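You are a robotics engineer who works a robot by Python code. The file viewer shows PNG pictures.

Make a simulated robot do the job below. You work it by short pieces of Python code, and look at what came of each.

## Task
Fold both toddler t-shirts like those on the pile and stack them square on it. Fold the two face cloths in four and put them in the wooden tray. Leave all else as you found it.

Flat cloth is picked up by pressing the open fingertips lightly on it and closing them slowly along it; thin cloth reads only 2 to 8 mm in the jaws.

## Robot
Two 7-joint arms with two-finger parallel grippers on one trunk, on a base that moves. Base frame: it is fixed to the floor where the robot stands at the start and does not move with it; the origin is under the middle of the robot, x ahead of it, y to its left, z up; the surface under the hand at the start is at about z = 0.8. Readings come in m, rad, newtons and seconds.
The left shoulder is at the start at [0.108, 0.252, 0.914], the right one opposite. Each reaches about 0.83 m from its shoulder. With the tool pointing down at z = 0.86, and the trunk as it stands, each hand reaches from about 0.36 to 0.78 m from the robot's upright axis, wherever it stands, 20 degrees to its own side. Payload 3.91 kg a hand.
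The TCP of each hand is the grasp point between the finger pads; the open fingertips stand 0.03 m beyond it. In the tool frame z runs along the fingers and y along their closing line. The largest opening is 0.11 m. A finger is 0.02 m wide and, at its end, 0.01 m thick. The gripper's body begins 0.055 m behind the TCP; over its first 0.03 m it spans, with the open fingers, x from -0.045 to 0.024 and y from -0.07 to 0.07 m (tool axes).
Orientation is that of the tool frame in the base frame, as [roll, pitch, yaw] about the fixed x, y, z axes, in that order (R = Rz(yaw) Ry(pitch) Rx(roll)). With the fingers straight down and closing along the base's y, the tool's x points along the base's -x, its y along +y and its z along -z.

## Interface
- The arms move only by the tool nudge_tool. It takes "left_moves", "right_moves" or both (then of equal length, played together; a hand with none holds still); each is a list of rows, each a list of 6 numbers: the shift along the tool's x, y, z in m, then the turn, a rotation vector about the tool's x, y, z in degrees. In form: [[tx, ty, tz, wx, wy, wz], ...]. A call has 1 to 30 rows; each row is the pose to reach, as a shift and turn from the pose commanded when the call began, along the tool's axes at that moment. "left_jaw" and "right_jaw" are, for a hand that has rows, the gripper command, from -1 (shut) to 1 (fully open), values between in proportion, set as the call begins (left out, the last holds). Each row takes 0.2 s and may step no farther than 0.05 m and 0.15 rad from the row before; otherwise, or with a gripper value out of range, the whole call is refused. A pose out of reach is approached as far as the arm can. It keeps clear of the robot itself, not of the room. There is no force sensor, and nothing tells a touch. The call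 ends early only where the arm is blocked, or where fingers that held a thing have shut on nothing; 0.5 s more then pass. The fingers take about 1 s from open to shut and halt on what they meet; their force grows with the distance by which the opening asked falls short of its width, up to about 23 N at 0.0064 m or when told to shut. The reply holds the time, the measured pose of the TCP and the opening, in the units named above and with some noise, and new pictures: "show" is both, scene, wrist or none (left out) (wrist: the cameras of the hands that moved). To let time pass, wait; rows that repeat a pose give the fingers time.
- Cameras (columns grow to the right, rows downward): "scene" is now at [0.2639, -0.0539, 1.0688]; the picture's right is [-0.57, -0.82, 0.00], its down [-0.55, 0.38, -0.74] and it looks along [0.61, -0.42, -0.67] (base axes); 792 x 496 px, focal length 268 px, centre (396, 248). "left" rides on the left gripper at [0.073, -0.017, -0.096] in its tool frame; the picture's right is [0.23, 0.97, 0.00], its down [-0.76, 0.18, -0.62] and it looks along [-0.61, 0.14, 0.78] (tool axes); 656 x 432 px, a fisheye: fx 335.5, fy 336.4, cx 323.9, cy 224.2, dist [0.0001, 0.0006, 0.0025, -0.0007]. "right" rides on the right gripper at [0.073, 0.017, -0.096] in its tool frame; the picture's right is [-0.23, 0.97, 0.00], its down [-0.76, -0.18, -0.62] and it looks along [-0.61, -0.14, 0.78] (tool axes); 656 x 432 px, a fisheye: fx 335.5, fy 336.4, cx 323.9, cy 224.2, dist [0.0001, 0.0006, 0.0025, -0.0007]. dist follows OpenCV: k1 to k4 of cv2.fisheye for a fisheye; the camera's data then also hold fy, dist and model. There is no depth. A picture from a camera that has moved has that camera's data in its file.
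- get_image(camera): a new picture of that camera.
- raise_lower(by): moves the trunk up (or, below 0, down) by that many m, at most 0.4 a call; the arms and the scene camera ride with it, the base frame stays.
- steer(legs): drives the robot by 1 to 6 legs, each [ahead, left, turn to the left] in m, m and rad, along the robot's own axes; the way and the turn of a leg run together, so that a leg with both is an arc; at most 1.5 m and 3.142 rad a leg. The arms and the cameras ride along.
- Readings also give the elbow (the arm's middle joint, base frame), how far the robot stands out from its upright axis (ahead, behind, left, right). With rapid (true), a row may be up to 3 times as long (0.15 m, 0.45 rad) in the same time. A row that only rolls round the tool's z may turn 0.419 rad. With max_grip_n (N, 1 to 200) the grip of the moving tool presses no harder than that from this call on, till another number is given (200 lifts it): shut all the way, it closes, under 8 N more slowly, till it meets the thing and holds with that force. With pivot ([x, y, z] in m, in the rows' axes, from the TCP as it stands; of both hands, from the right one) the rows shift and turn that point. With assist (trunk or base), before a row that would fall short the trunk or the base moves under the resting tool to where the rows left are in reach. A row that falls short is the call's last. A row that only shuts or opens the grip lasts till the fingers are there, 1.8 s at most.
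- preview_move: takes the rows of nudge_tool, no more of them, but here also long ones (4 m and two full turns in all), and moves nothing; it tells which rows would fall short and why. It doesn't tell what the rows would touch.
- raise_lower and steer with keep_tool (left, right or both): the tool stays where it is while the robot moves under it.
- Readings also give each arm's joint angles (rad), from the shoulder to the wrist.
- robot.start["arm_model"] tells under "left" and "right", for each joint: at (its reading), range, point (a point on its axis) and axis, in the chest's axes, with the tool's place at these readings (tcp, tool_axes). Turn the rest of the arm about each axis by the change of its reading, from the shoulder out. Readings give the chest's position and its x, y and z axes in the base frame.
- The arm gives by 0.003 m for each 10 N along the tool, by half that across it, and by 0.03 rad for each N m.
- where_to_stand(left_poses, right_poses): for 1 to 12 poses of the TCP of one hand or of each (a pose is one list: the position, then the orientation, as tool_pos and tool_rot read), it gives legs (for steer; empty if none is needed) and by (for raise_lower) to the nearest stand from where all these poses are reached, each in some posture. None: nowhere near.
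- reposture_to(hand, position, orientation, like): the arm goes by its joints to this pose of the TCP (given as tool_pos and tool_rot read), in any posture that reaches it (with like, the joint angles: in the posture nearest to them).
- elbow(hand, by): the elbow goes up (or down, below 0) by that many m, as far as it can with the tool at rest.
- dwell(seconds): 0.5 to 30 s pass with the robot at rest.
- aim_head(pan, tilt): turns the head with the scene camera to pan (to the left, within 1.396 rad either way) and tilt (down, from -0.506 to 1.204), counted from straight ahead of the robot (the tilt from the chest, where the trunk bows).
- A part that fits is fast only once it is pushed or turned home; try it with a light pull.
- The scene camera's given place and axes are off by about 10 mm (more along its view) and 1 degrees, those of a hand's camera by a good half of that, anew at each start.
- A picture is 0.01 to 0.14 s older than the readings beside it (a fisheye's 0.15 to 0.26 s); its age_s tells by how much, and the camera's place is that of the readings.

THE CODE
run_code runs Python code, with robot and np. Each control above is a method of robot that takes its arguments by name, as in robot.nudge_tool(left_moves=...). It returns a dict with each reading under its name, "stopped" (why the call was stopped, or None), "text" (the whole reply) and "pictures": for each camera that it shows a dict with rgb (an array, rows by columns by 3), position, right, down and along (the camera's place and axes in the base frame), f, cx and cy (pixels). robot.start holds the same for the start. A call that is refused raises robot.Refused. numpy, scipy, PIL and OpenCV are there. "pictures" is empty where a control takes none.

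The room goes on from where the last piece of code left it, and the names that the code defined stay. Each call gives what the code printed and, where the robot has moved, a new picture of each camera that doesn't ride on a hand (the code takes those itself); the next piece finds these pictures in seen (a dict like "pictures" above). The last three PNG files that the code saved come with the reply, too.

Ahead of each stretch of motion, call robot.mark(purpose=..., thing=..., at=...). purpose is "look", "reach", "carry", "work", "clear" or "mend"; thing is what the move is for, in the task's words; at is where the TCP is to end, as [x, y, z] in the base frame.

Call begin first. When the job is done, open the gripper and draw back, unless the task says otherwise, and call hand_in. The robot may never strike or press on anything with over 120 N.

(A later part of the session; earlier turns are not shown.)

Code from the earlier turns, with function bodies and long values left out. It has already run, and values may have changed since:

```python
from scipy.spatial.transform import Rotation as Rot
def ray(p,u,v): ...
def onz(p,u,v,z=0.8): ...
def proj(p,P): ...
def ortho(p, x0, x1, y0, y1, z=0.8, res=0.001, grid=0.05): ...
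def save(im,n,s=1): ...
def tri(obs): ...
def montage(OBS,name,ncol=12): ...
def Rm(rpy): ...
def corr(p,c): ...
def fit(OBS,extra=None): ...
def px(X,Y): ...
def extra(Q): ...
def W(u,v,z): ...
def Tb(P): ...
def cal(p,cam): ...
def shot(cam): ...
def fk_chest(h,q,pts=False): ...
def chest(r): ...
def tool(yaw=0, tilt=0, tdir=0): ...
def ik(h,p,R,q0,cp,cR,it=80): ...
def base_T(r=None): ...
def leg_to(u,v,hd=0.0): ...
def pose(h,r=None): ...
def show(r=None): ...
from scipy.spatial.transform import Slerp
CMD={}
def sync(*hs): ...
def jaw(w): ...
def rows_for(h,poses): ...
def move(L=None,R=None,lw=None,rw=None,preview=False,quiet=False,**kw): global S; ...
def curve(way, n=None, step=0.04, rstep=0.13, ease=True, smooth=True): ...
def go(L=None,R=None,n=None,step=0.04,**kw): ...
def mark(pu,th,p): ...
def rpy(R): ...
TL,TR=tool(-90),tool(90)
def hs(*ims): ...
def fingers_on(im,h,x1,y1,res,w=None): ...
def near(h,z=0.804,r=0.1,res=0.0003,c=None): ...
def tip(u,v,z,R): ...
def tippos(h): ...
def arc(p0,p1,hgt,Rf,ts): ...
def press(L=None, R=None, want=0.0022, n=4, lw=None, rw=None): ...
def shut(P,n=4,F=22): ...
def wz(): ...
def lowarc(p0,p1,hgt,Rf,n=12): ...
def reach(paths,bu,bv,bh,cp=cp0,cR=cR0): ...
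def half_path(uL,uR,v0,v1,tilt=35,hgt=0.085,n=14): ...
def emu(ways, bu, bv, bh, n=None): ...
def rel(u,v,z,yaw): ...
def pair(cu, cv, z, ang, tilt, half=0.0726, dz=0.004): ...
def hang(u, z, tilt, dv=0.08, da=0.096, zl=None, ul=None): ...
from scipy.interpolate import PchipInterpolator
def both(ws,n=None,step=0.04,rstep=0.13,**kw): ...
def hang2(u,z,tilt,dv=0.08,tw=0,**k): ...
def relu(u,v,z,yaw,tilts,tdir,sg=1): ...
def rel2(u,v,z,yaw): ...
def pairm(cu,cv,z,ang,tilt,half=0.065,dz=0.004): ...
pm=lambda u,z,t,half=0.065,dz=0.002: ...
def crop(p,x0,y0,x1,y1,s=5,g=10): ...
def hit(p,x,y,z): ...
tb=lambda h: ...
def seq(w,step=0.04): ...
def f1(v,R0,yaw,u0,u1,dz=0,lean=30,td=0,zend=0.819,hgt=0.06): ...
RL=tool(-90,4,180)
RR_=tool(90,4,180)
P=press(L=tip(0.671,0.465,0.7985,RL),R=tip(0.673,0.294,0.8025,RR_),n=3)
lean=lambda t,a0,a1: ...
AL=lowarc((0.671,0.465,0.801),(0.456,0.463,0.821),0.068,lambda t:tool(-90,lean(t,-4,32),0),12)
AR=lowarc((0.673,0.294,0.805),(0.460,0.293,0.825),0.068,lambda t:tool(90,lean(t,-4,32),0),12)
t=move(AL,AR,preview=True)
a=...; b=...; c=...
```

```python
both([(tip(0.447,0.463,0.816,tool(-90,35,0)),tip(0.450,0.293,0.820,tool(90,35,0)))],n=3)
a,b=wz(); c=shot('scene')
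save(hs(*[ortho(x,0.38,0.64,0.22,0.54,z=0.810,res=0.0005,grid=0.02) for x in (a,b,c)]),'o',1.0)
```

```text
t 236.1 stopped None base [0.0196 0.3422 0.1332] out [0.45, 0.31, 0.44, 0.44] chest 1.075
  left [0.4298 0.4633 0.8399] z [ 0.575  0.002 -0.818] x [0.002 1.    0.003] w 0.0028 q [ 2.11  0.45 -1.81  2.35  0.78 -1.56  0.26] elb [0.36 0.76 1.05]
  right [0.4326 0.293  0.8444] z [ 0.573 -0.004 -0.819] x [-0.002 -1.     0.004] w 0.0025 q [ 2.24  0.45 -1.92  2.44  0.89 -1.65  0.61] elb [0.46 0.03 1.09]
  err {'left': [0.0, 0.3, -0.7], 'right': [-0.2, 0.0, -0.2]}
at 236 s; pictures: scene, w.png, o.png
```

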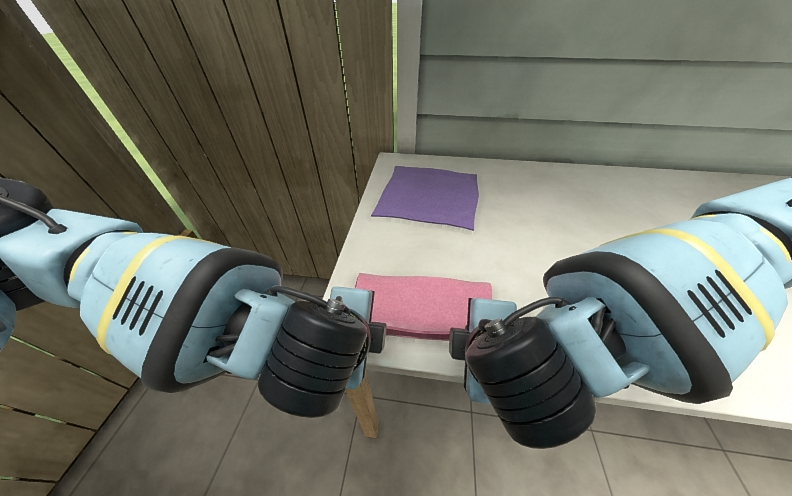

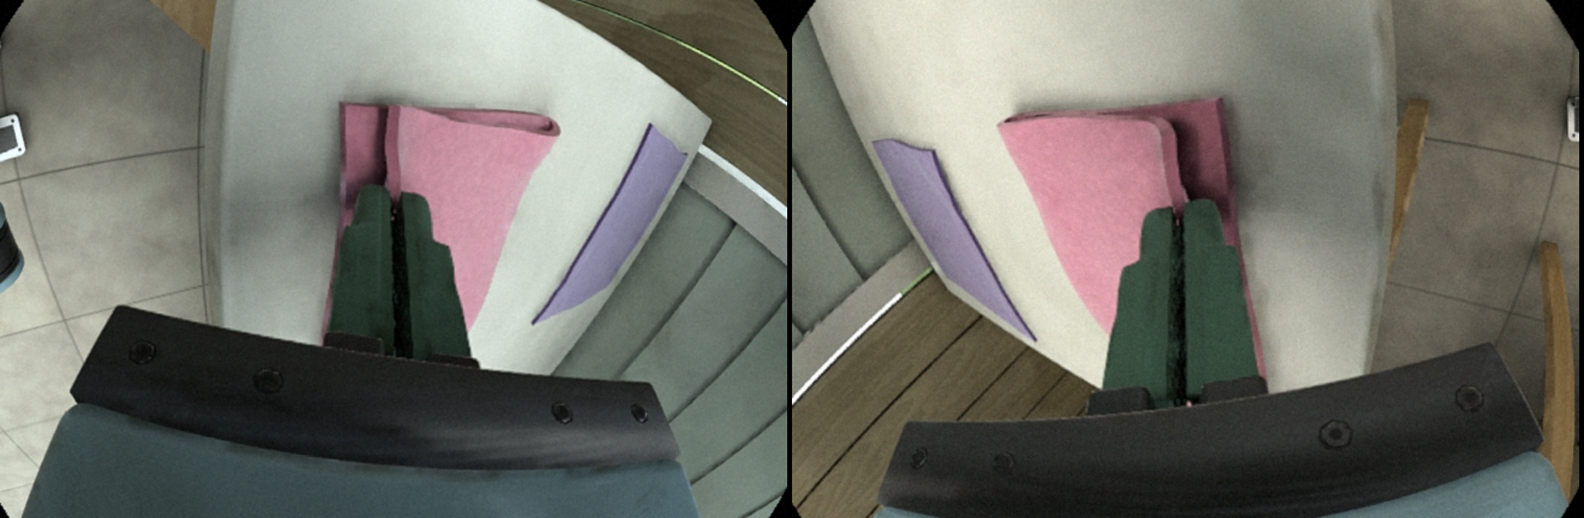

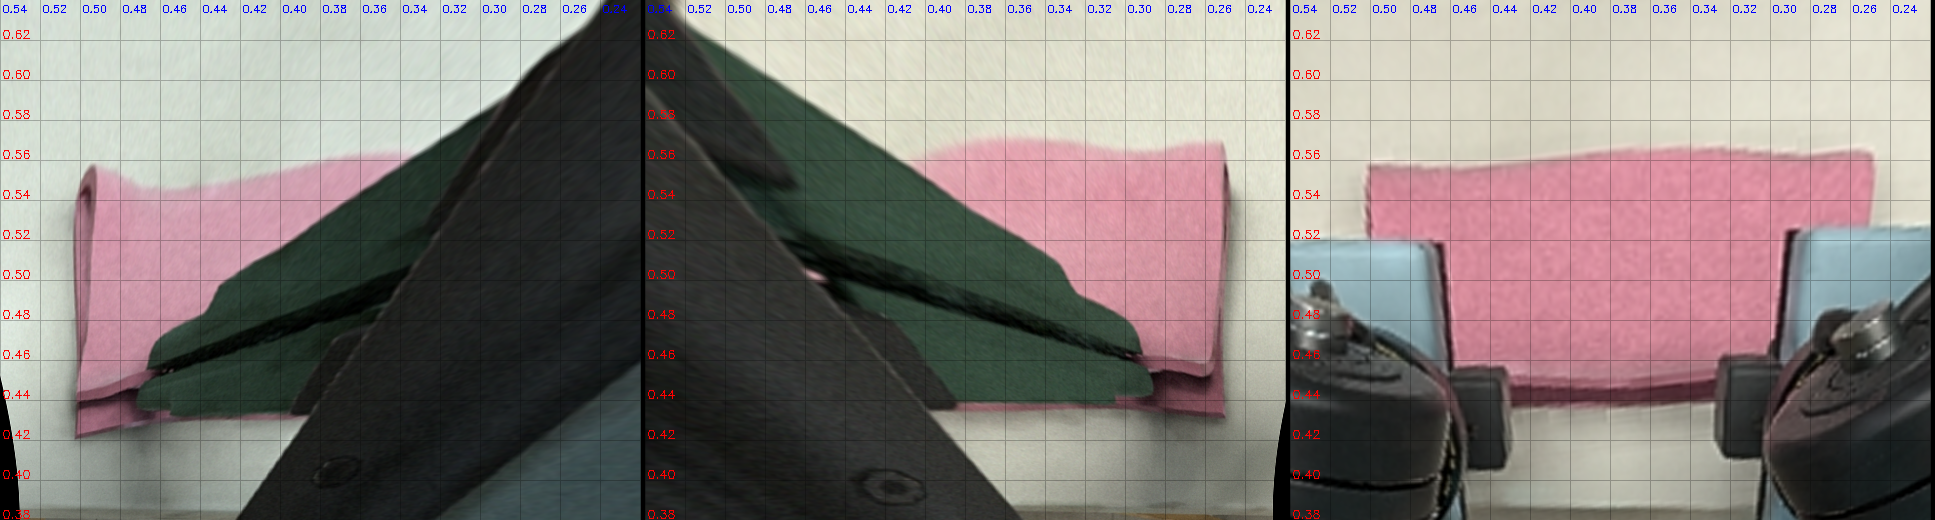

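```python
tl=(35,33,28,21,13,7)
rl=relu(0.447,0.463,0.816,-90,tl,0)[:4]; rr=relu(0.450,0.293,0.820,90,tl,0)[:4]
rl+= [tip(0.405,0.475,0.865,tool(-90,13,0)),tip(0.43,0.50,0.895,tool(-90,7,0))]
rr+= [tip(0.41,0.295,0.868,tool(86,13,0)),tip(0.43,0.305,0.892,tool(78,7,0))]
cl=curve([rl[-1],tip(0.52,0.60,0.93,TL),tip(0.60,0.65,0.93,TL)],11)
cr=curve([rr[-1],tip(0.48,0.39,0.90,tool(40)),tip(0.488,0.484,0.85,tool(0,6,-90))],11)
t=move(rl+cl,rr+cr,preview=True)
if 'every row' in t:
    mark('clear','pink face cloth',rr[-1][0])
    move(rl+cl,rr+cr,lw=0.032,rw=0.042)
    a,b=wz(); c=shot('scene')
    save(hs(*[ortho(x,0.38,0.64,0.22,0.54,z=0.807,res=0.0005,grid=0.02) for x in (a,b,c)]),'o',1.0)
```

```text
PREVIEW every row is in reach
Traceback (most recent call last):
  File "code91", line 11, in <module>
    move(rl+cl,rr+cr,lw=0.032,rw=0.042)
    ~~~~^^^^^^^^^^^^^^^^^^^^^^^^^^^^^^^
  File "code14", line 19, in move
    S=robot.nudge_tool(**a,**kw)
Refused: row 5 steps farther than a row can; nothing moved
at 236 s; pictures: scene
```

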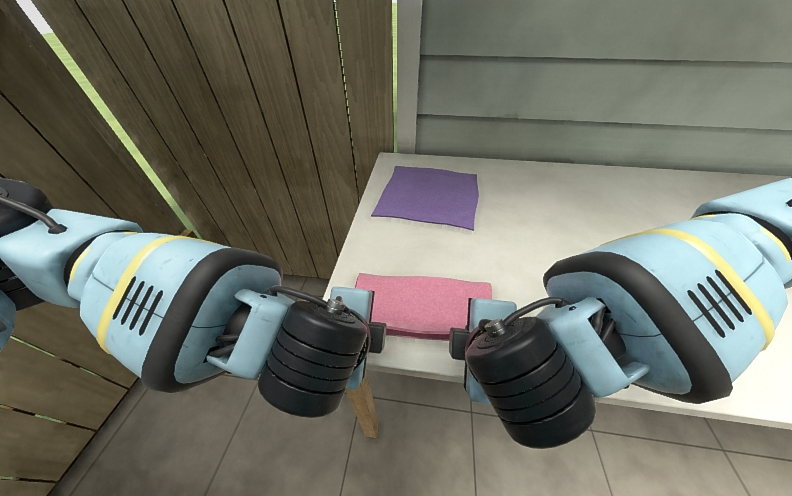

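```python
def steps(w,h):
    w=[CMD[h]]+list(w)
    return max(np.linalg.norm(w[i+1][0]-w[i][0]) for i in range(len(w)-1)),max(Rot.from_matrix(w[i][1].T@w[i+1][1]).magnitude() for i in range(len(w)-1))
def sync2(l0,r0,ws,step=0.04,rstep=0.135):
    # like both(), from given poses, returns rows
    ways=[[s]+[w[i] for w in ws] for i,s in enumerate((l0,r0))]
    Ps=[np.array([w[0] for w in way],float) for way in ways]; Rs=[Rot.from_matrix([w[1] for w in way]) for way in ways]
    d=np.max([np.maximum(np.linalg.norm(np.diff(P,axis=0),axis=1)/step,(R[:-1].inv()*R[1:]).magnitude()/rstep) for P,R in zip(Ps,Rs)],0)+1e-6
    s=np.r_[0,np.cumsum(d)]; n=int(np.ceil(s[-1]+0.5)); w=np.ones(n); w[-1]=.5
    t=np.minimum(np.cumsum(w)/w.sum()*s[-1],s[-1])
    return [list(zip(PchipInterpolator(s,P)(t),Slerp(s,R)(t).as_matrix())) for P,R in zip(Ps,Rs)]
rl=relu(0.447,0.463,0.816,-90,tl,0)[:4]; rr=relu(0.450,0.293,0.820,90,tl,0)[:4]
cl,cr=sync2(rl[-1],rr[-1],[(tip(0.405,0.475,0.865,tool(-90,13,0)),tip(0.41,0.295,0.868,tool(88,13,0))),(tip(0.44,0.51,0.90,tool(-90,7,0)),tip(0.435,0.31,0.892,tool(74,7,0))),(tip(0.53,0.60,0.93,TL),tip(0.48,0.39,0.90,tool(38))),(tip(0.60,0.65,0.93,TL),tip(0.488,0.484,0.85,tool(0,6,-90)))])
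print(len(cl),steps(rl+cl,'left'),steps(rr+cr,'right'))
t=move(rl+cl,rr+cr,preview=True)
if 'every row' in t:
    mark('clear','pink face cloth',rr[-1][0])
    move(rl+cl,rr+cr,lw=0.032,rw=0.042)
    a,b=wz(); c=shot('scene')
    save(hs(*[ortho(x,0.38,0.64,0.22,0.54,z=0.807,res=0.0005,grid=0.02) for x in (a,b,c)]),'o',1.0)
```

```text
14 (np.float64(0.03226225061875575), 0.12364469881985839) (np.float64(0.026449599195533573), 0.12744404002303106)
PREVIEW every row is in reach
t 240.2 stopped None base [0.0196 0.3422 0.1332] out [0.67, 0.31, 0.48, 0.31] chest 1.0737
  left [0.6005 0.6502 0.9599] z [-0.001  0.004 -1.   ] x [-0.001  1.     0.004] w 0.0317 q [ 2.28  0.57 -1.54  1.3   1.66 -1.71 -0.97] elb [0.33 0.8  1.11]
  right [0.4881 0.4871 0.8792] z [-0.004 -0.11  -0.994] x [-1.    -0.001  0.004] w 0.0416 q [ 2.26 -0.08 -1.71  1.34  1.73 -1.57  1.53] elb [0.45 0.2  1.1 ]
  err {'left': [0.5, 0.2, -0.1], 'right': [0.1, -0.1, -0.6]}
at 240 s; pictures: scene, w.png, o.png
```

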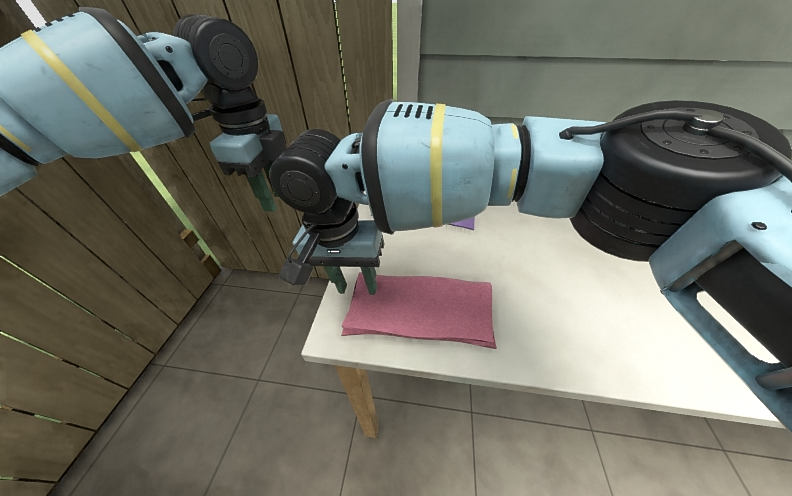

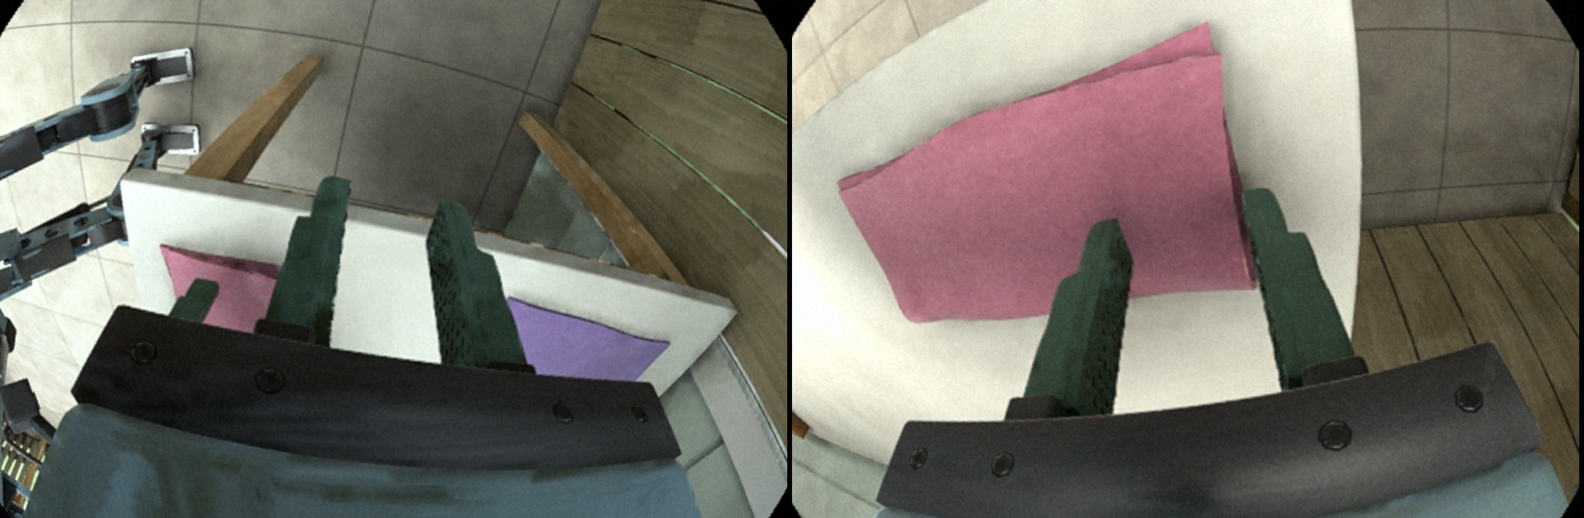

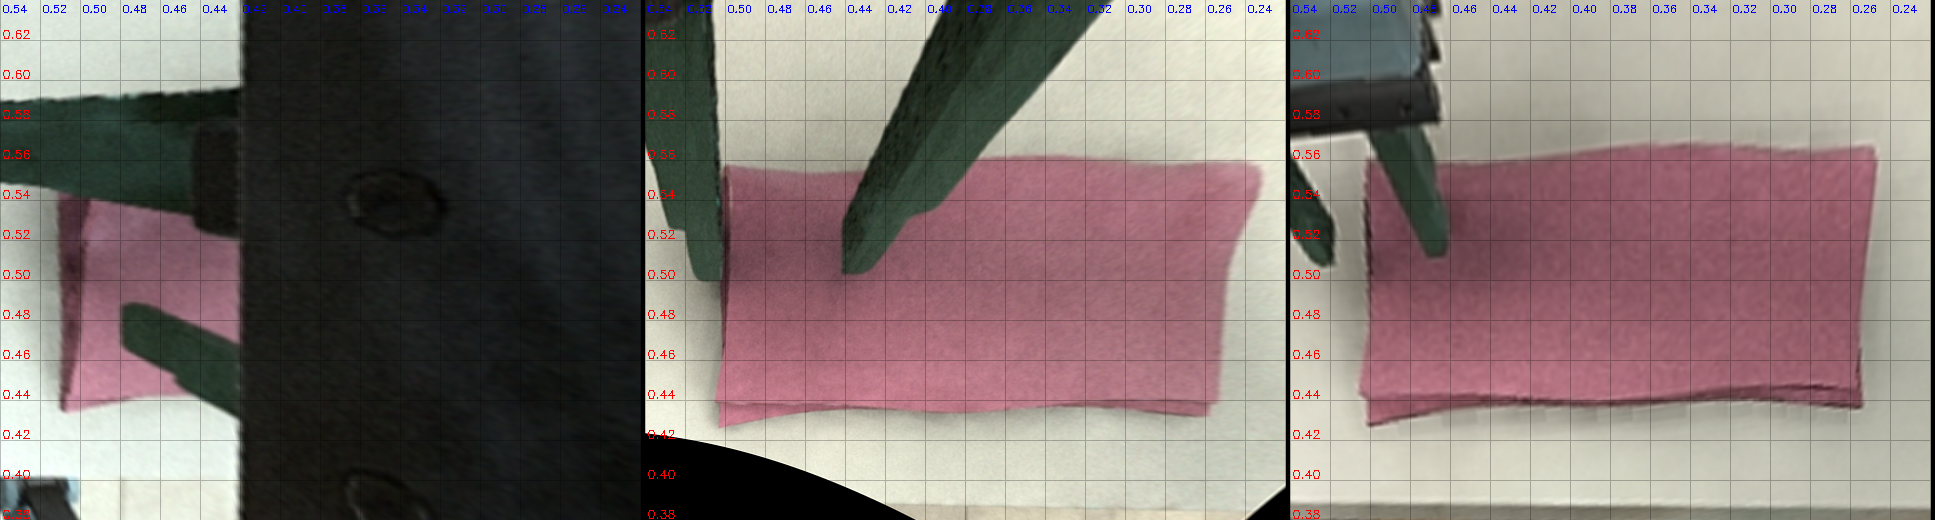

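```python
R6=tool(0,7,-90)
mark('reach','pink face cloth',(0.492,0.487,0.835))
P=press(R=tip(0.492,0.4845,0.8045,R6),n=3)
b0=shot('right')
shut(P)
a,b=wz(); c=shot('scene')
save(hs(b0['rgb'],near('right',c=b),ortho(c,0.38,0.64,0.22,0.54,z=0.807,res=0.0005,grid=0.02)),'o',1.0)
```

```text
err {'left': [0.0, 0.3, 0.5], 'right': [-0.2, -0.2, 1.1]}
contact z {'right': np.float64(0.8354)}
t 242.7 stopped None base [0.0196 0.3422 0.1332] out [0.67, 0.31, 0.48, 0.31] chest 1.0752
  left [0.6001 0.6502 0.9604] z [ 0.    -0.003 -1.   ] x [-0.001  1.    -0.003] w 0.0317 q [ 2.27  0.57 -1.54  1.3   1.66 -1.7  -0.97] elb [0.33 0.8  1.11]
  right [0.492  0.4877 0.8359] z [-0.002 -0.125 -0.992] x [-1.     0.003  0.002] w 0.0124 q [ 2.19 -0.1  -1.78  1.3   1.68 -1.51  1.52] elb [0.45 0.21 1.08]
  err {'left': [0.1, 0.2, 0.4], 'right': [-0.0, -0.4, 2.7]}
at 243 s; pictures: scene, w.png, o.png
```

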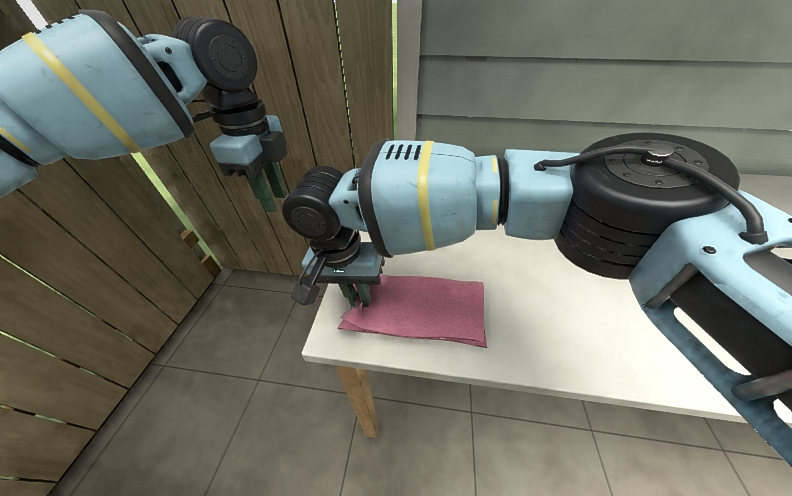

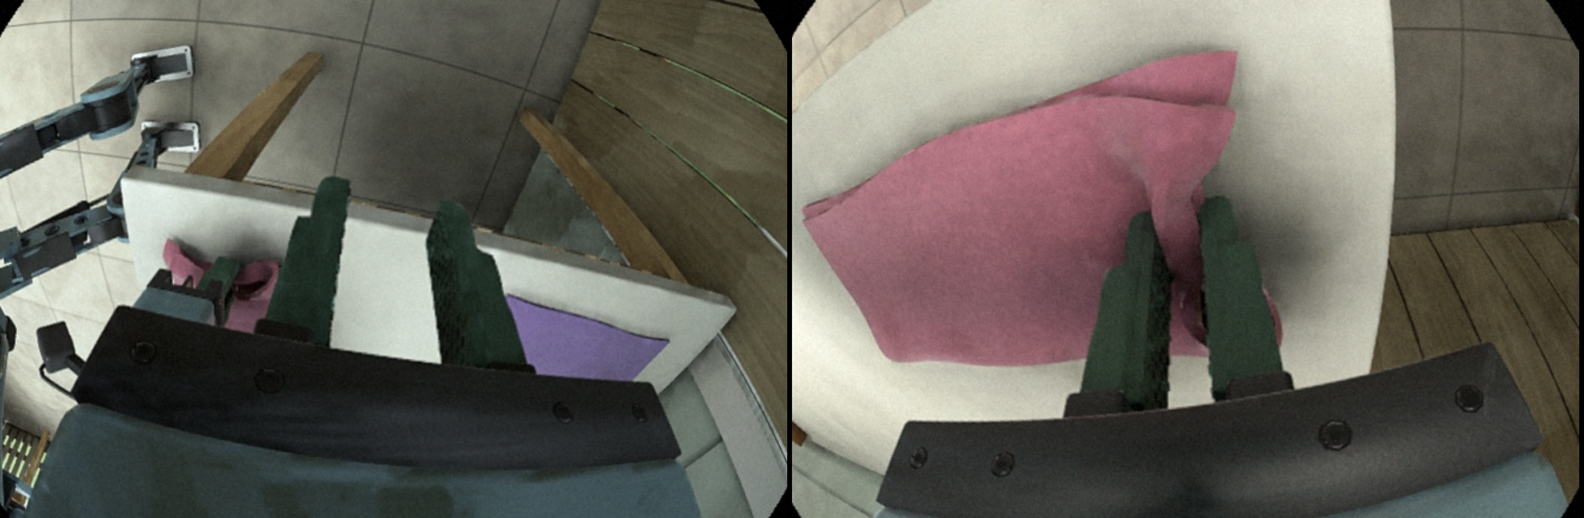

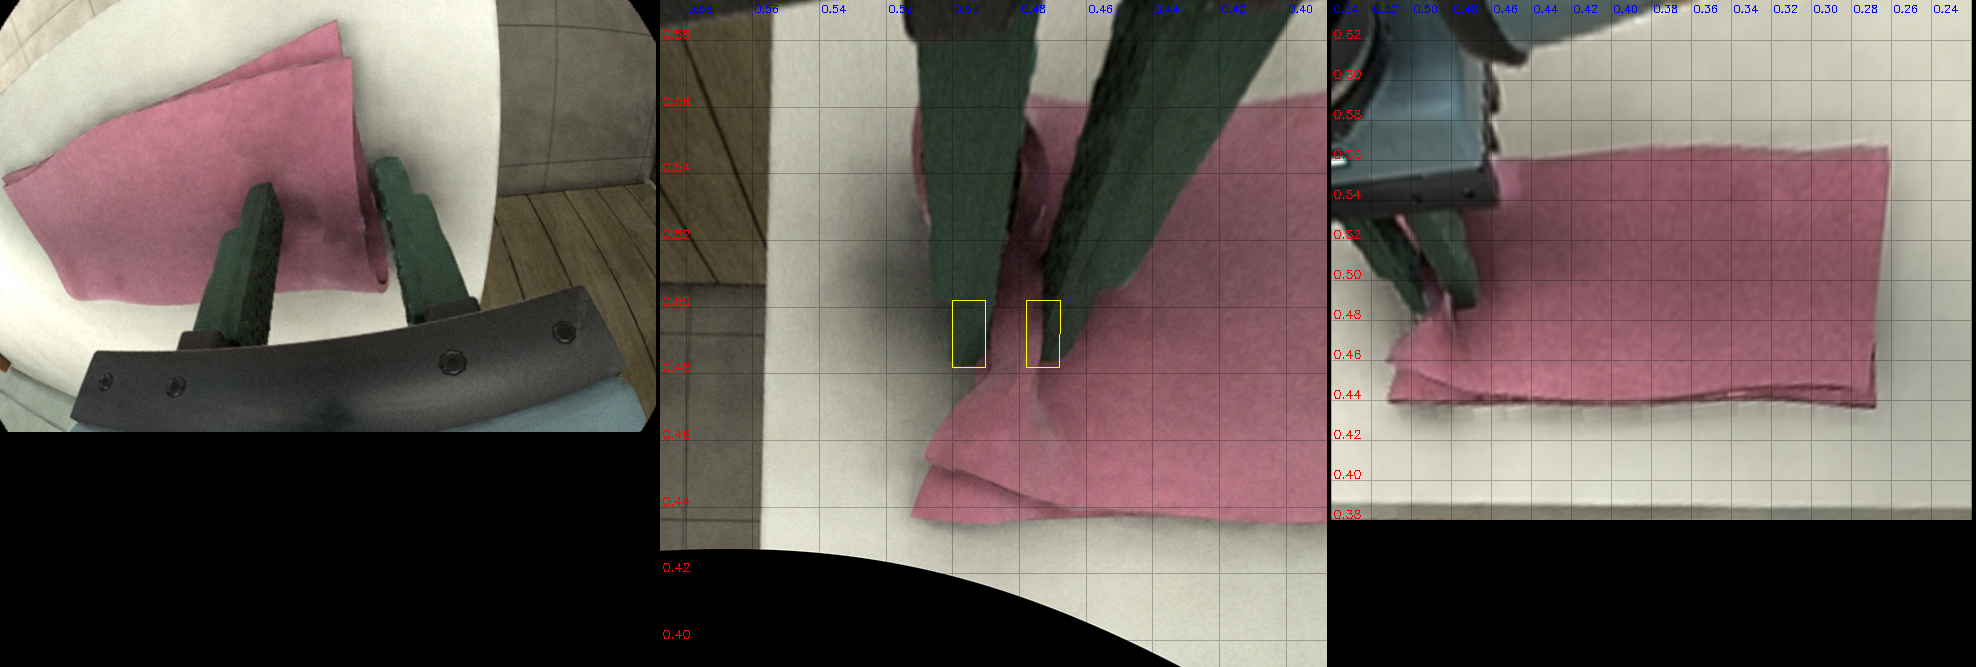

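```python
AR=lowarc((0.492,0.484,0.806),(0.494,0.296,0.832),0.06,lambda t:tool(0,lean(t,-7,33),90),12)
print(steps(AR,'right'))
t=move(R=AR,preview=True)
if 'every row' in t:
    mark('work','pink face cloth',AR[-1][0])
    move(R=AR)
    a,b=wz(); c=shot('scene')
    save(hs(crop(c,400,240,540,370,4),*[ortho(x,0.38,0.64,0.20,0.46,z=0.812,res=0.0005,grid=0.02) for x in (b,c)]),'o',1.0)
```

```text
(np.float64(0.027171725051494688), 0.07757018897752584)
PREVIEW every row is in reach
t 245.5 stopped None base [0.0196 0.3422 0.1332] out [0.67, 0.31, 0.48, 0.56] chest 1.074
  left [0.6003 0.6504 0.9603] z [ 0.    -0.003 -1.   ] x [-0.001  1.    -0.003] w 0.0317 q [ 2.27  0.57 -1.54  1.3   1.66 -1.71 -0.97] elb [0.33 0.8  1.11]
  right [0.4941 0.2793 0.8575] z [ 0.001  0.548 -0.837] x [-1.     0.001  0.   ] w 0.0122 q [ 2.    0.93 -1.57  2.09  1.63 -0.97  1.24] elb [ 0.38 -0.11  1.03]
  err {'left': [0.3, 0.4, 0.3], 'right': [0.1, -0.3, 0.3]}
at 246 s; pictures: scene, w.png, o.png
```

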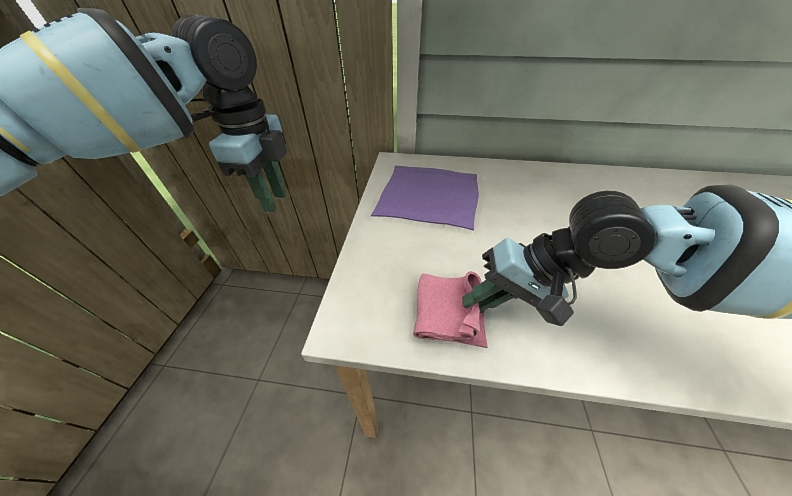

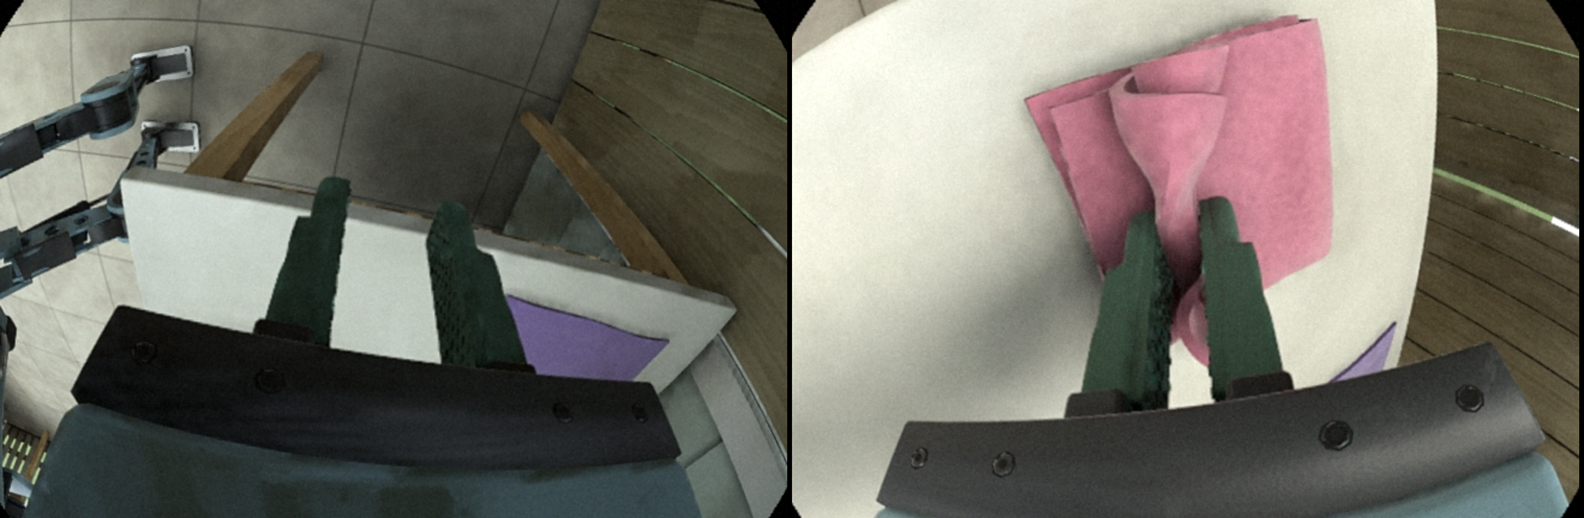

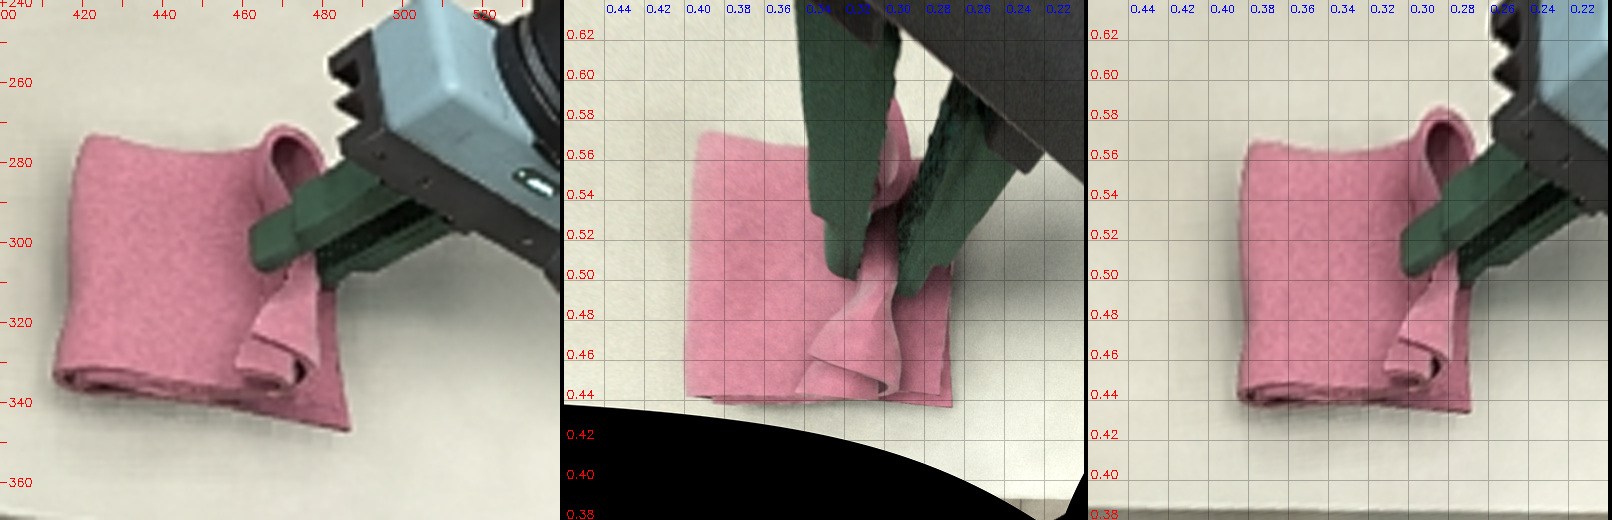

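```python
rr=[tip(0.494,v,z,tool(0,t,90)) for v,z,t in((0.296,0.832,31),(0.295,0.830,26),(0.291,0.828,20),(0.283,0.826,14),(0.271,0.825,9),(0.257,0.825,6),(0.242,0.826,4),(0.228,0.833,2),(0.22,0.855,0),(0.22,0.88,0))]
print(steps(rr,'right'))
mark('clear','pink face cloth',rr[-1][0])
move(R=rr,rw=0.036)
a,b=wz(); c=shot('scene')
save(hs(crop(c,400,240,540,370,4),*[ortho(x,0.38,0.64,0.20,0.46,z=0.812,res=0.0005,grid=0.02) for x in (b,c)]),'o',1.0)
```

```text
(np.float64(0.025000000000000022), 0.10471975511965984)
t 247.9 stopped None base [0.0196 0.3422 0.1332] out [0.67, 0.31, 0.48, 0.53] chest 1.0769
  left [0.6001 0.6504 0.96  ] z [ 0.    -0.003 -1.   ] x [-0.001  1.    -0.003] w 0.0317 q [ 2.26  0.58 -1.54  1.3   1.66 -1.7  -0.97] elb [0.33 0.8  1.11]
  right [0.4933 0.2196 0.9101] z [ 0.003  0.002 -1.   ] x [-1.     0.    -0.003] w 0.0363 q [ 2.29  0.8  -1.66  2.06  1.68 -1.54  1.39] elb [ 0.41 -0.08  1.1 ]
  err {'left': [0.1, 0.4, -0.0], 'right': [-0.7, -0.4, 0.1]}
at 248 s; pictures: scene, w.png, o.png
```

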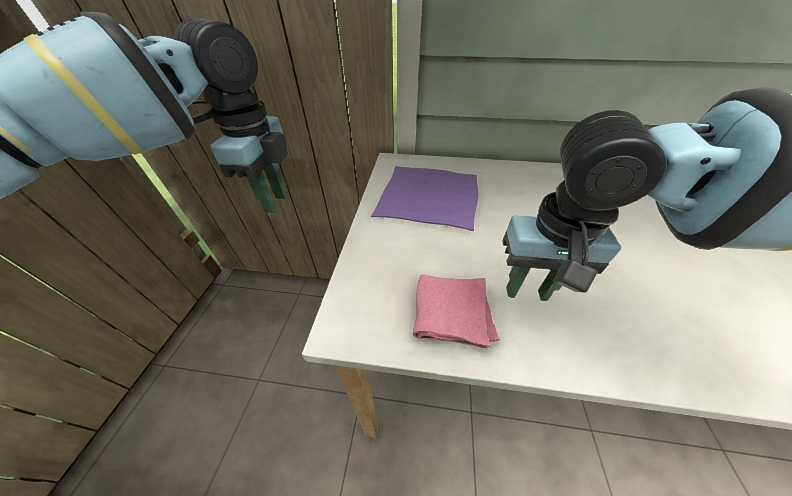

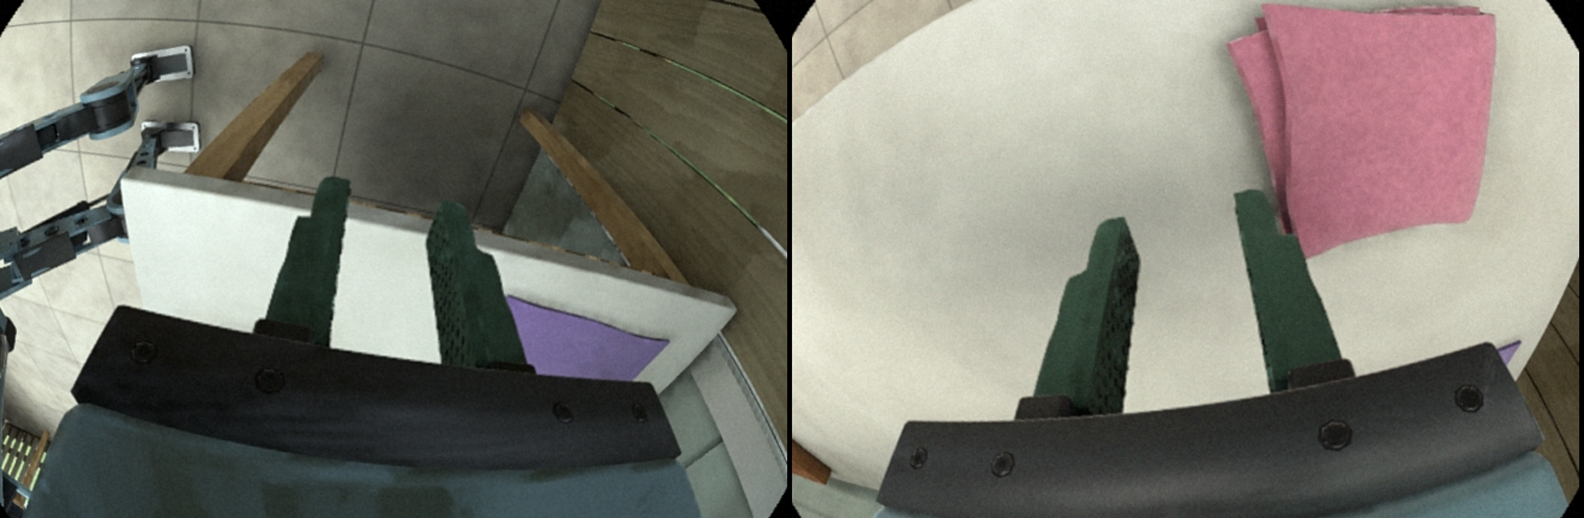

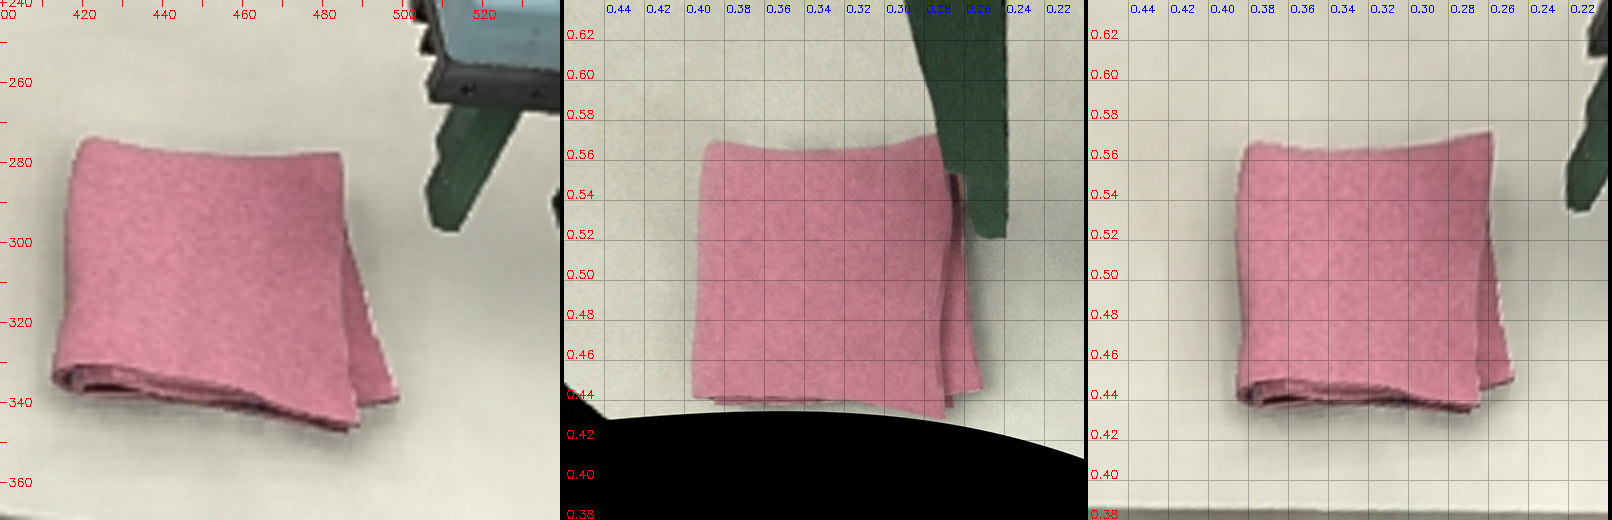

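```python
ang=-5.5; e1=np.array([np.cos(np.radians(ang)),np.sin(np.radians(ang))]); e2=np.array([-e1[1],e1[0]])
def purple(pl,pr,drag,ln=33,span=0.226):
    out=[]
    for p,y,dz in((pl,-90+ang,0),(pr,90+ang,0.004)):
        p=np.array(p); q=p-e1*drag; f=q+e1*span
        w=[tip(*p,0.85,tool(y,4,ang)),tip(*p,0.80+dz,tool(y,4,ang)),tip(*q,0.81+dz,tool(y,4,ang))]+lowarc((*q,0.81+dz),(*f,0.817+dz),0.065,lambda t:tool(y,lean(t,-4,ln),180+ang),8)
        w+=relu(*f,0.817+dz,y,(ln,ln-2,ln-7,ln-14,ln-20,7),180+ang)[:4]
        out.append(w)
    return out
for st in ((0.20,0.35,3),(0.23,0.35,3),(0.25,0.35,3),(0.25,0.37,0)):
    for ln in (25,33):
        Lw,Rw=purple((0.754,0.477),(0.739,0.301),0.125,ln)
        print(st,ln,emu({'left':Lw,'right':Rw},*st)[:260])
```

```text
(0.2, 0.35, 3) 25 left hand would fall short: row 9, 10, 11, 12, 13, 14, 15 (row 9: the arm is stretched; short by 0.008 m and 0.017 rad; no clear posture reaches the last pose from here; it does with the base 0.1 m ahead and 0.0 to the left; it does with the tool turned by [-0
(0.2, 0.35, 3) 33 left hand would fall short: row 9, 10, 11, 12, 13, 14, 15 (row 9: joint 6 at its end (1 is at the shoulder); short by 0.026 m and 0.07 rad; no clear posture reaches the last pose from here; it does with the base 0.2 m ahead and 0.0 to the left; with assist the
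(0.23, 0.35, 3) 25 left hand would fall short: row 10, 11, 12, 13, 14, 15 (row 10: the arm is stretched; short by 0.017 m and 0.035 rad; no clear posture reaches the last pose from here; it does with the base 0.1 m ahead and 0.0 to the left; it does with the tool turned by [-0.1
(0.23, 0.35, 3) 33 left hand would fall short: row 9, 10, 11, 12, 13, 14, 15 (row 9: joint 6 at its end (1 is at the shoulder); short by 0.004 m and 0.0 rad; no clear posture reaches the last pose from here; it does with the base 0.1 m ahead and 0.0 to the left; it does with the
(0.25, 0.35, 3) 25 left hand would fall short: row 11, 12, 13, 14 (row 11: the arm is stretched; short by 0.018 m and 0.0 rad; another posture of the arm reaches the last pose; with assist the robot looks for a place from which the rows are in reach)
(0.25, 0.35, 3) 33 left hand would fall short: row 10, 11, 12, 13, 14, 15 (row 10: joint 6 at its end (1 is at the shoulder); short by 0.023 m and 0.052 rad; no clear posture reaches the last pose from here; it does with the base 0.1 m ahead and 0.0 to the left; it does with the
(0.25, 0.37, 0) 25 left hand would fall short: row 12 (row 12: the arm is stretched; short by 0.003 m and 0.0 rad; another posture of the arm reaches the last pose; with assist the robot looks for a place from which the rows are in reach)
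(0.25, 0.37, 0) 33 left hand would fall short: row 10, 11, 12, 13, 14, 15 (row 10: joint 6 at its end (1 is at the shoulder); short by 0.017 m and 0.035 rad; no clear posture reaches the last pose from here; it does with the base 0.1 m ahead and 0.0 to the left; it does with the
at 248 s; pictures: scene
```

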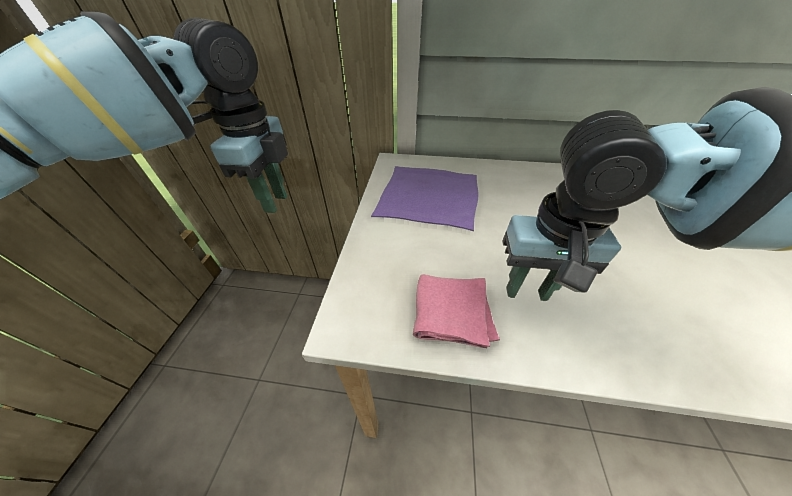

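```python
def purple2(pl,pr,t0=2):
    out=[]
    for p,y,dz in ((pl,-90+ang,0),(pr,90+ang,0.004)):
        p=np.array(p); f=p-e1*0.222
        w=[tip(*(p-e1*0.03),0.86,tool(y,0,ang)),tip(*p,0.825,tool(y,-t0,ang)),tip(*p,0.797+dz,tool(y,-t0,ang))]+lowarc((*p,0.80+dz),(*f,0.817+dz),0.065,lambda t:tool(y,lean(t,-t0,35),ang),8)
        out.append(w)
    return out
for st in ((0.25,0.37,0),(0.255,0.40,-4),(0.27,0.38,-2),(0.28,0.38,-2)):
    for t0 in (0,3):
        Lw,Rw=purple2((0.979,0.453),(0.963,0.278),t0)
        print(st,t0,emu({'left':Lw,'right':Rw},*st)[:400])
for st in ((0.24,0.38,-2),(0.25,0.38,-2)):
    for ln in (18,24):
        Lw,Rw=purple((0.754,0.477),(0.739,0.301),0.135,ln)
        print('drag',st,ln,emu({'left':Lw,'right':Rw},*st)[:260])
```

```text
(0.25, 0.37, 0) 0 left hand would fall short: row 2, 3, 4 (row 2: the arm is stretched; short by 0.047 m and 0.0 rad; another posture of the arm reaches the last pose; with assist the robot looks for a place from which the rows are in reach)
right hand would fall short: row 2, 3 (row 2: the arm is stretched; short by 0.017 m and 0.0 rad; another posture of the arm reaches the last pose; with assist the robot looks 
(0.25, 0.37, 0) 3 left hand would fall short: row 2, 3, 4 (row 2: the arm is stretched; short by 0.048 m and 0.052 rad; another posture of the arm reaches the last pose; with assist the robot looks for a place from which the rows are in reach)
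right hand would fall short: row 2, 3, 4 (row 2: the arm is stretched; short by 0.027 m and 0.035 rad; another posture of the arm reaches the last pose; with assist the robot
(0.255, 0.4, -4) 0 left hand would fall short: row 2, 3, 4 (row 2: the arm is stretched; short by 0.024 m and 0.0 rad; another posture of the arm reaches the last pose; with assist the robot looks for a place from which the rows are in reach)
right hand would fall short: row 2, 3, 4 (row 2: the arm is stretched; short by 0.028 m and 0.0 rad; another posture of the arm reaches the last pose; with assist the robot loo
(0.255, 0.4, -4) 3 left hand would fall short: row 2, 3, 4 (row 2: the arm is stretched; short by 0.031 m and 0.035 rad; another posture of the arm reaches the last pose; with assist the robot looks for a place from which the rows are in reach)
right hand would fall short: row 2, 3, 4 (row 2: the arm is stretched; short by 0.034 m and 0.035 rad; another posture of the arm reaches the last pose; with assist the robot
(0.27, 0.38, -2) 0 left hand would fall short: row 2, 3 (row 2: the arm is stretched; short by 0.007 m and 0.0 rad; another posture of the arm reaches the last pose; with assist the robot looks for a place from which the rows are in reach)
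(0.27, 0.38, -2) 3 left hand would fall short: row 2, 3, 4 (row 2: the arm is stretched; short by 0.018 m and 0.017 rad; another posture of the arm reaches the last pose; with assist the robot looks for a place from which the rows are in reach)
right hand would fall short: row 2, 3 (row 2: the arm is stretched; short by 0.011 m and 0.017 rad; another posture of the arm reaches the last pose; with assist the robot lo
(0.28, 0.38, -2) 0 every row is in reach
(0.28, 0.38, -2) 3 left hand would fall short: row 2, 3 (row 2: the arm is stretched; short by 0.007 m and 0.0 rad; another posture of the arm reaches the last pose; with assist the robot looks for a place from which the rows are in reach)
drag (0.24, 0.38, -2) 18 every row is in reach
drag (0.24, 0.38, -2) 24 every row is in reach
drag (0.25, 0.38, -2) 18 every row is in reach
drag (0.25, 0.38, -2) 24 every row is in reach
at 248 s; pictures: scene
```

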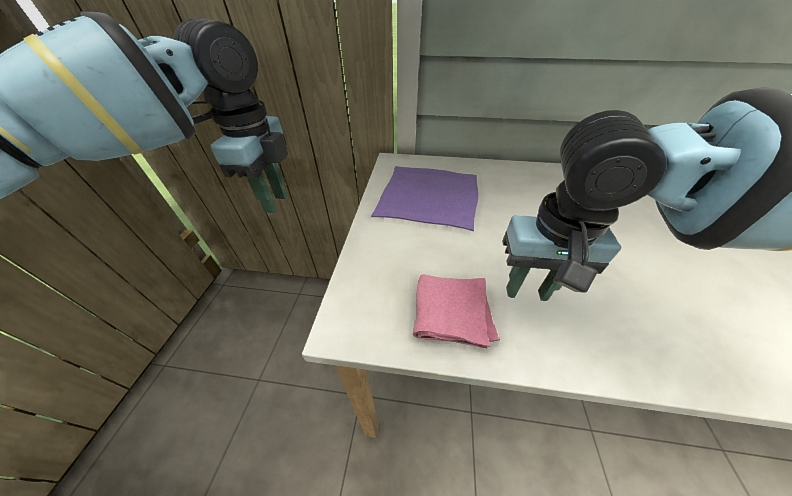

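```python
mark('reach','purple face cloth',(0.754,0.477,0.83))
S=robot.steer(legs=[leg_to(0.245,0.38,np.radians(-2))]); sync(); show()
c=shot('scene')
save(ortho(c,0.40,1.04,0.18,0.58,z=0.803,res=0.0007,grid=0.05),'o',1.0)
Lw,Rw=purple((0.754,0.477),(0.739,0.301),0.135,24)
move(Lw,Rw,preview=True)
```

```text
t 253.8 stopped stopped in leg 1: the robot was blocked (the scanner: something stands in the base's way); the commanded pose is now the measured one base [0.1546 0.3728 0.0372] out [0.67, 0.31, 0.48, 0.53] chest 1.0767
  left [0.7602 0.6219 0.96  ] z [-0.001 -0.004 -1.   ] x [ 0.09   0.996 -0.004] w 0.0317 q [ 2.26  0.58 -1.54  1.3   1.66 -1.7  -0.97] elb [0.51 0.79 1.11]
  right [0.614  0.2034 0.9101] z [ 0.002  0.001 -1.   ] x [-0.996  0.094 -0.002] w 0.0363 q [ 2.29  0.8  -1.66  2.06  1.68 -1.54  1.39] elb [ 0.5  -0.08  1.1 ]
PREVIEW left hand would fall short: row 9, 10, 11, 12, 13, 14, 15 (row 9: the arm is stretched; short by 0.036 m and 0.07 rad; no clear posture reaches the last pose from here; it does with the base 0.2 m ahead and 0.0 to the left; with assist the robot looks for a place from which the rows are in reach)
right hand would fall short: row 9, 10, 11, 12, 13, 14, 15 (row 9: the arm is stretched; short by 0.008 m and 0.017 rad; no clear posture reaches the last pose from here; it does with the base 0.1 m ahead and 0.0 to the left; it does with the tool turned by [-0.244, -0.471, 0.0] rad about the base axes; with assist the robot looks for a place from which the rows are in reach)
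at 254 s; pictures: scene, o.png
```

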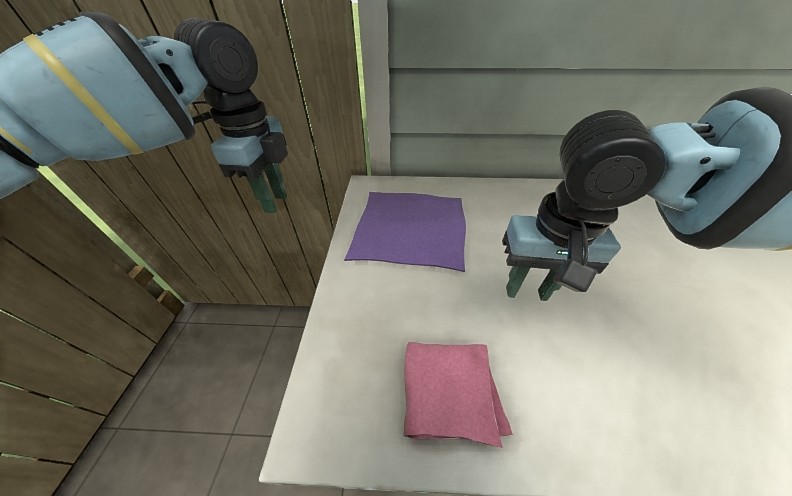

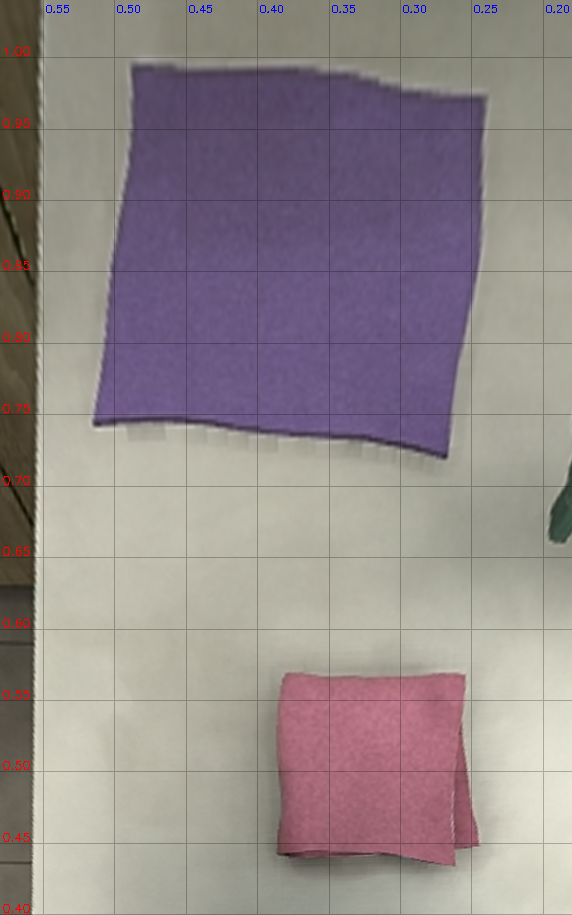

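```python
RL=tool(-90+ang,4,ang); RR_=tool(90+ang,4,ang)
def dragfold(v,p,y,dz,far=0.755,ln=24):
    w=[tip(*p,0.83,tool(y+ang,4,ang)),tip(*p,0.80+dz,tool(y+ang,4,ang)),tip(0.66,v,0.85+dz,tool(y,4,0)),tip(0.55,v,0.885+dz,tool(y,4,0)),tip(0.64,v,0.885+dz,tool(y,-8,0)),tip(0.72,v,0.845+dz,tool(y,-20,0)),tip(far-0.005,v,0.817+dz,tool(y,-ln,0))]
    return w+relu(far-0.005,v,0.817+dz,y,(ln,ln-2,ln-7,ln-14,ln-20,3),180)[:5]
for ln in (24,30):
    move(dragfold(0.472,(0.754,0.477),-90,0,ln=ln),dragfold(0.296,(0.739,0.301),90,0.004,ln=ln),preview=True)
ws=[(tip(0.757,0.52,0.89,tool(-93,2,0)),tip(0.70,0.265,0.885,tool(60,2,0))),(tip(0.754,0.477,0.825,RL),tip(0.740,0.301,0.829,RR_))]
t=both(ws,preview=True)
if 'every row' in t:
    mark('reach','purple face cloth',(0.754,0.477,0.83))
    both(ws,lw=0.032,rw=0.032)
    save(hs(near('left'),near('right')),'o',1.0)
```

```text
PREVIEW every row is in reach
PREVIEW left hand would fall short: row 7, 8, 9, 10, 11 (row 7: the arm is stretched; short by 0.012 m and 0.052 rad; another posture of the arm reaches the last pose; with assist the robot looks for a place from which the rows are in reach)
right hand would fall short: row 8, 9 (row 8: the arm is stretched; short by 0.006 m and 0.0 rad; another posture of the arm reaches the last pose; with assist the robot looks for a place from which the rows are in reach)
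PREVIEW every row is in reach
t 257.4 stopped None base [0.1546 0.3728 0.0372] out [0.66, 0.31, 0.4, 0.42] chest 1.0766
  left [0.7514 0.4773 0.8551] z [ 0.069 -0.007 -0.998] x [ 0.099  0.995 -0.   ] w 0.0317 q [ 2.11  0.32 -1.61  1.35  1.51 -1.48 -0.69] elb [0.54 0.72 1.06]
  right [0.7377 0.3012 0.859 ] z [ 0.069 -0.007 -0.998] x [-0.094 -0.996 -0.   ] w 0.0322 q [ 2.16  0.38 -1.67  1.47  1.54 -1.46 -0.35] elb [0.56 0.04 1.07]
  err {'left': [-0.5, 0.1, 0.2], 'right': [-0.2, 0.0, 0.1]}
at 257 s; pictures: scene, o.png
```

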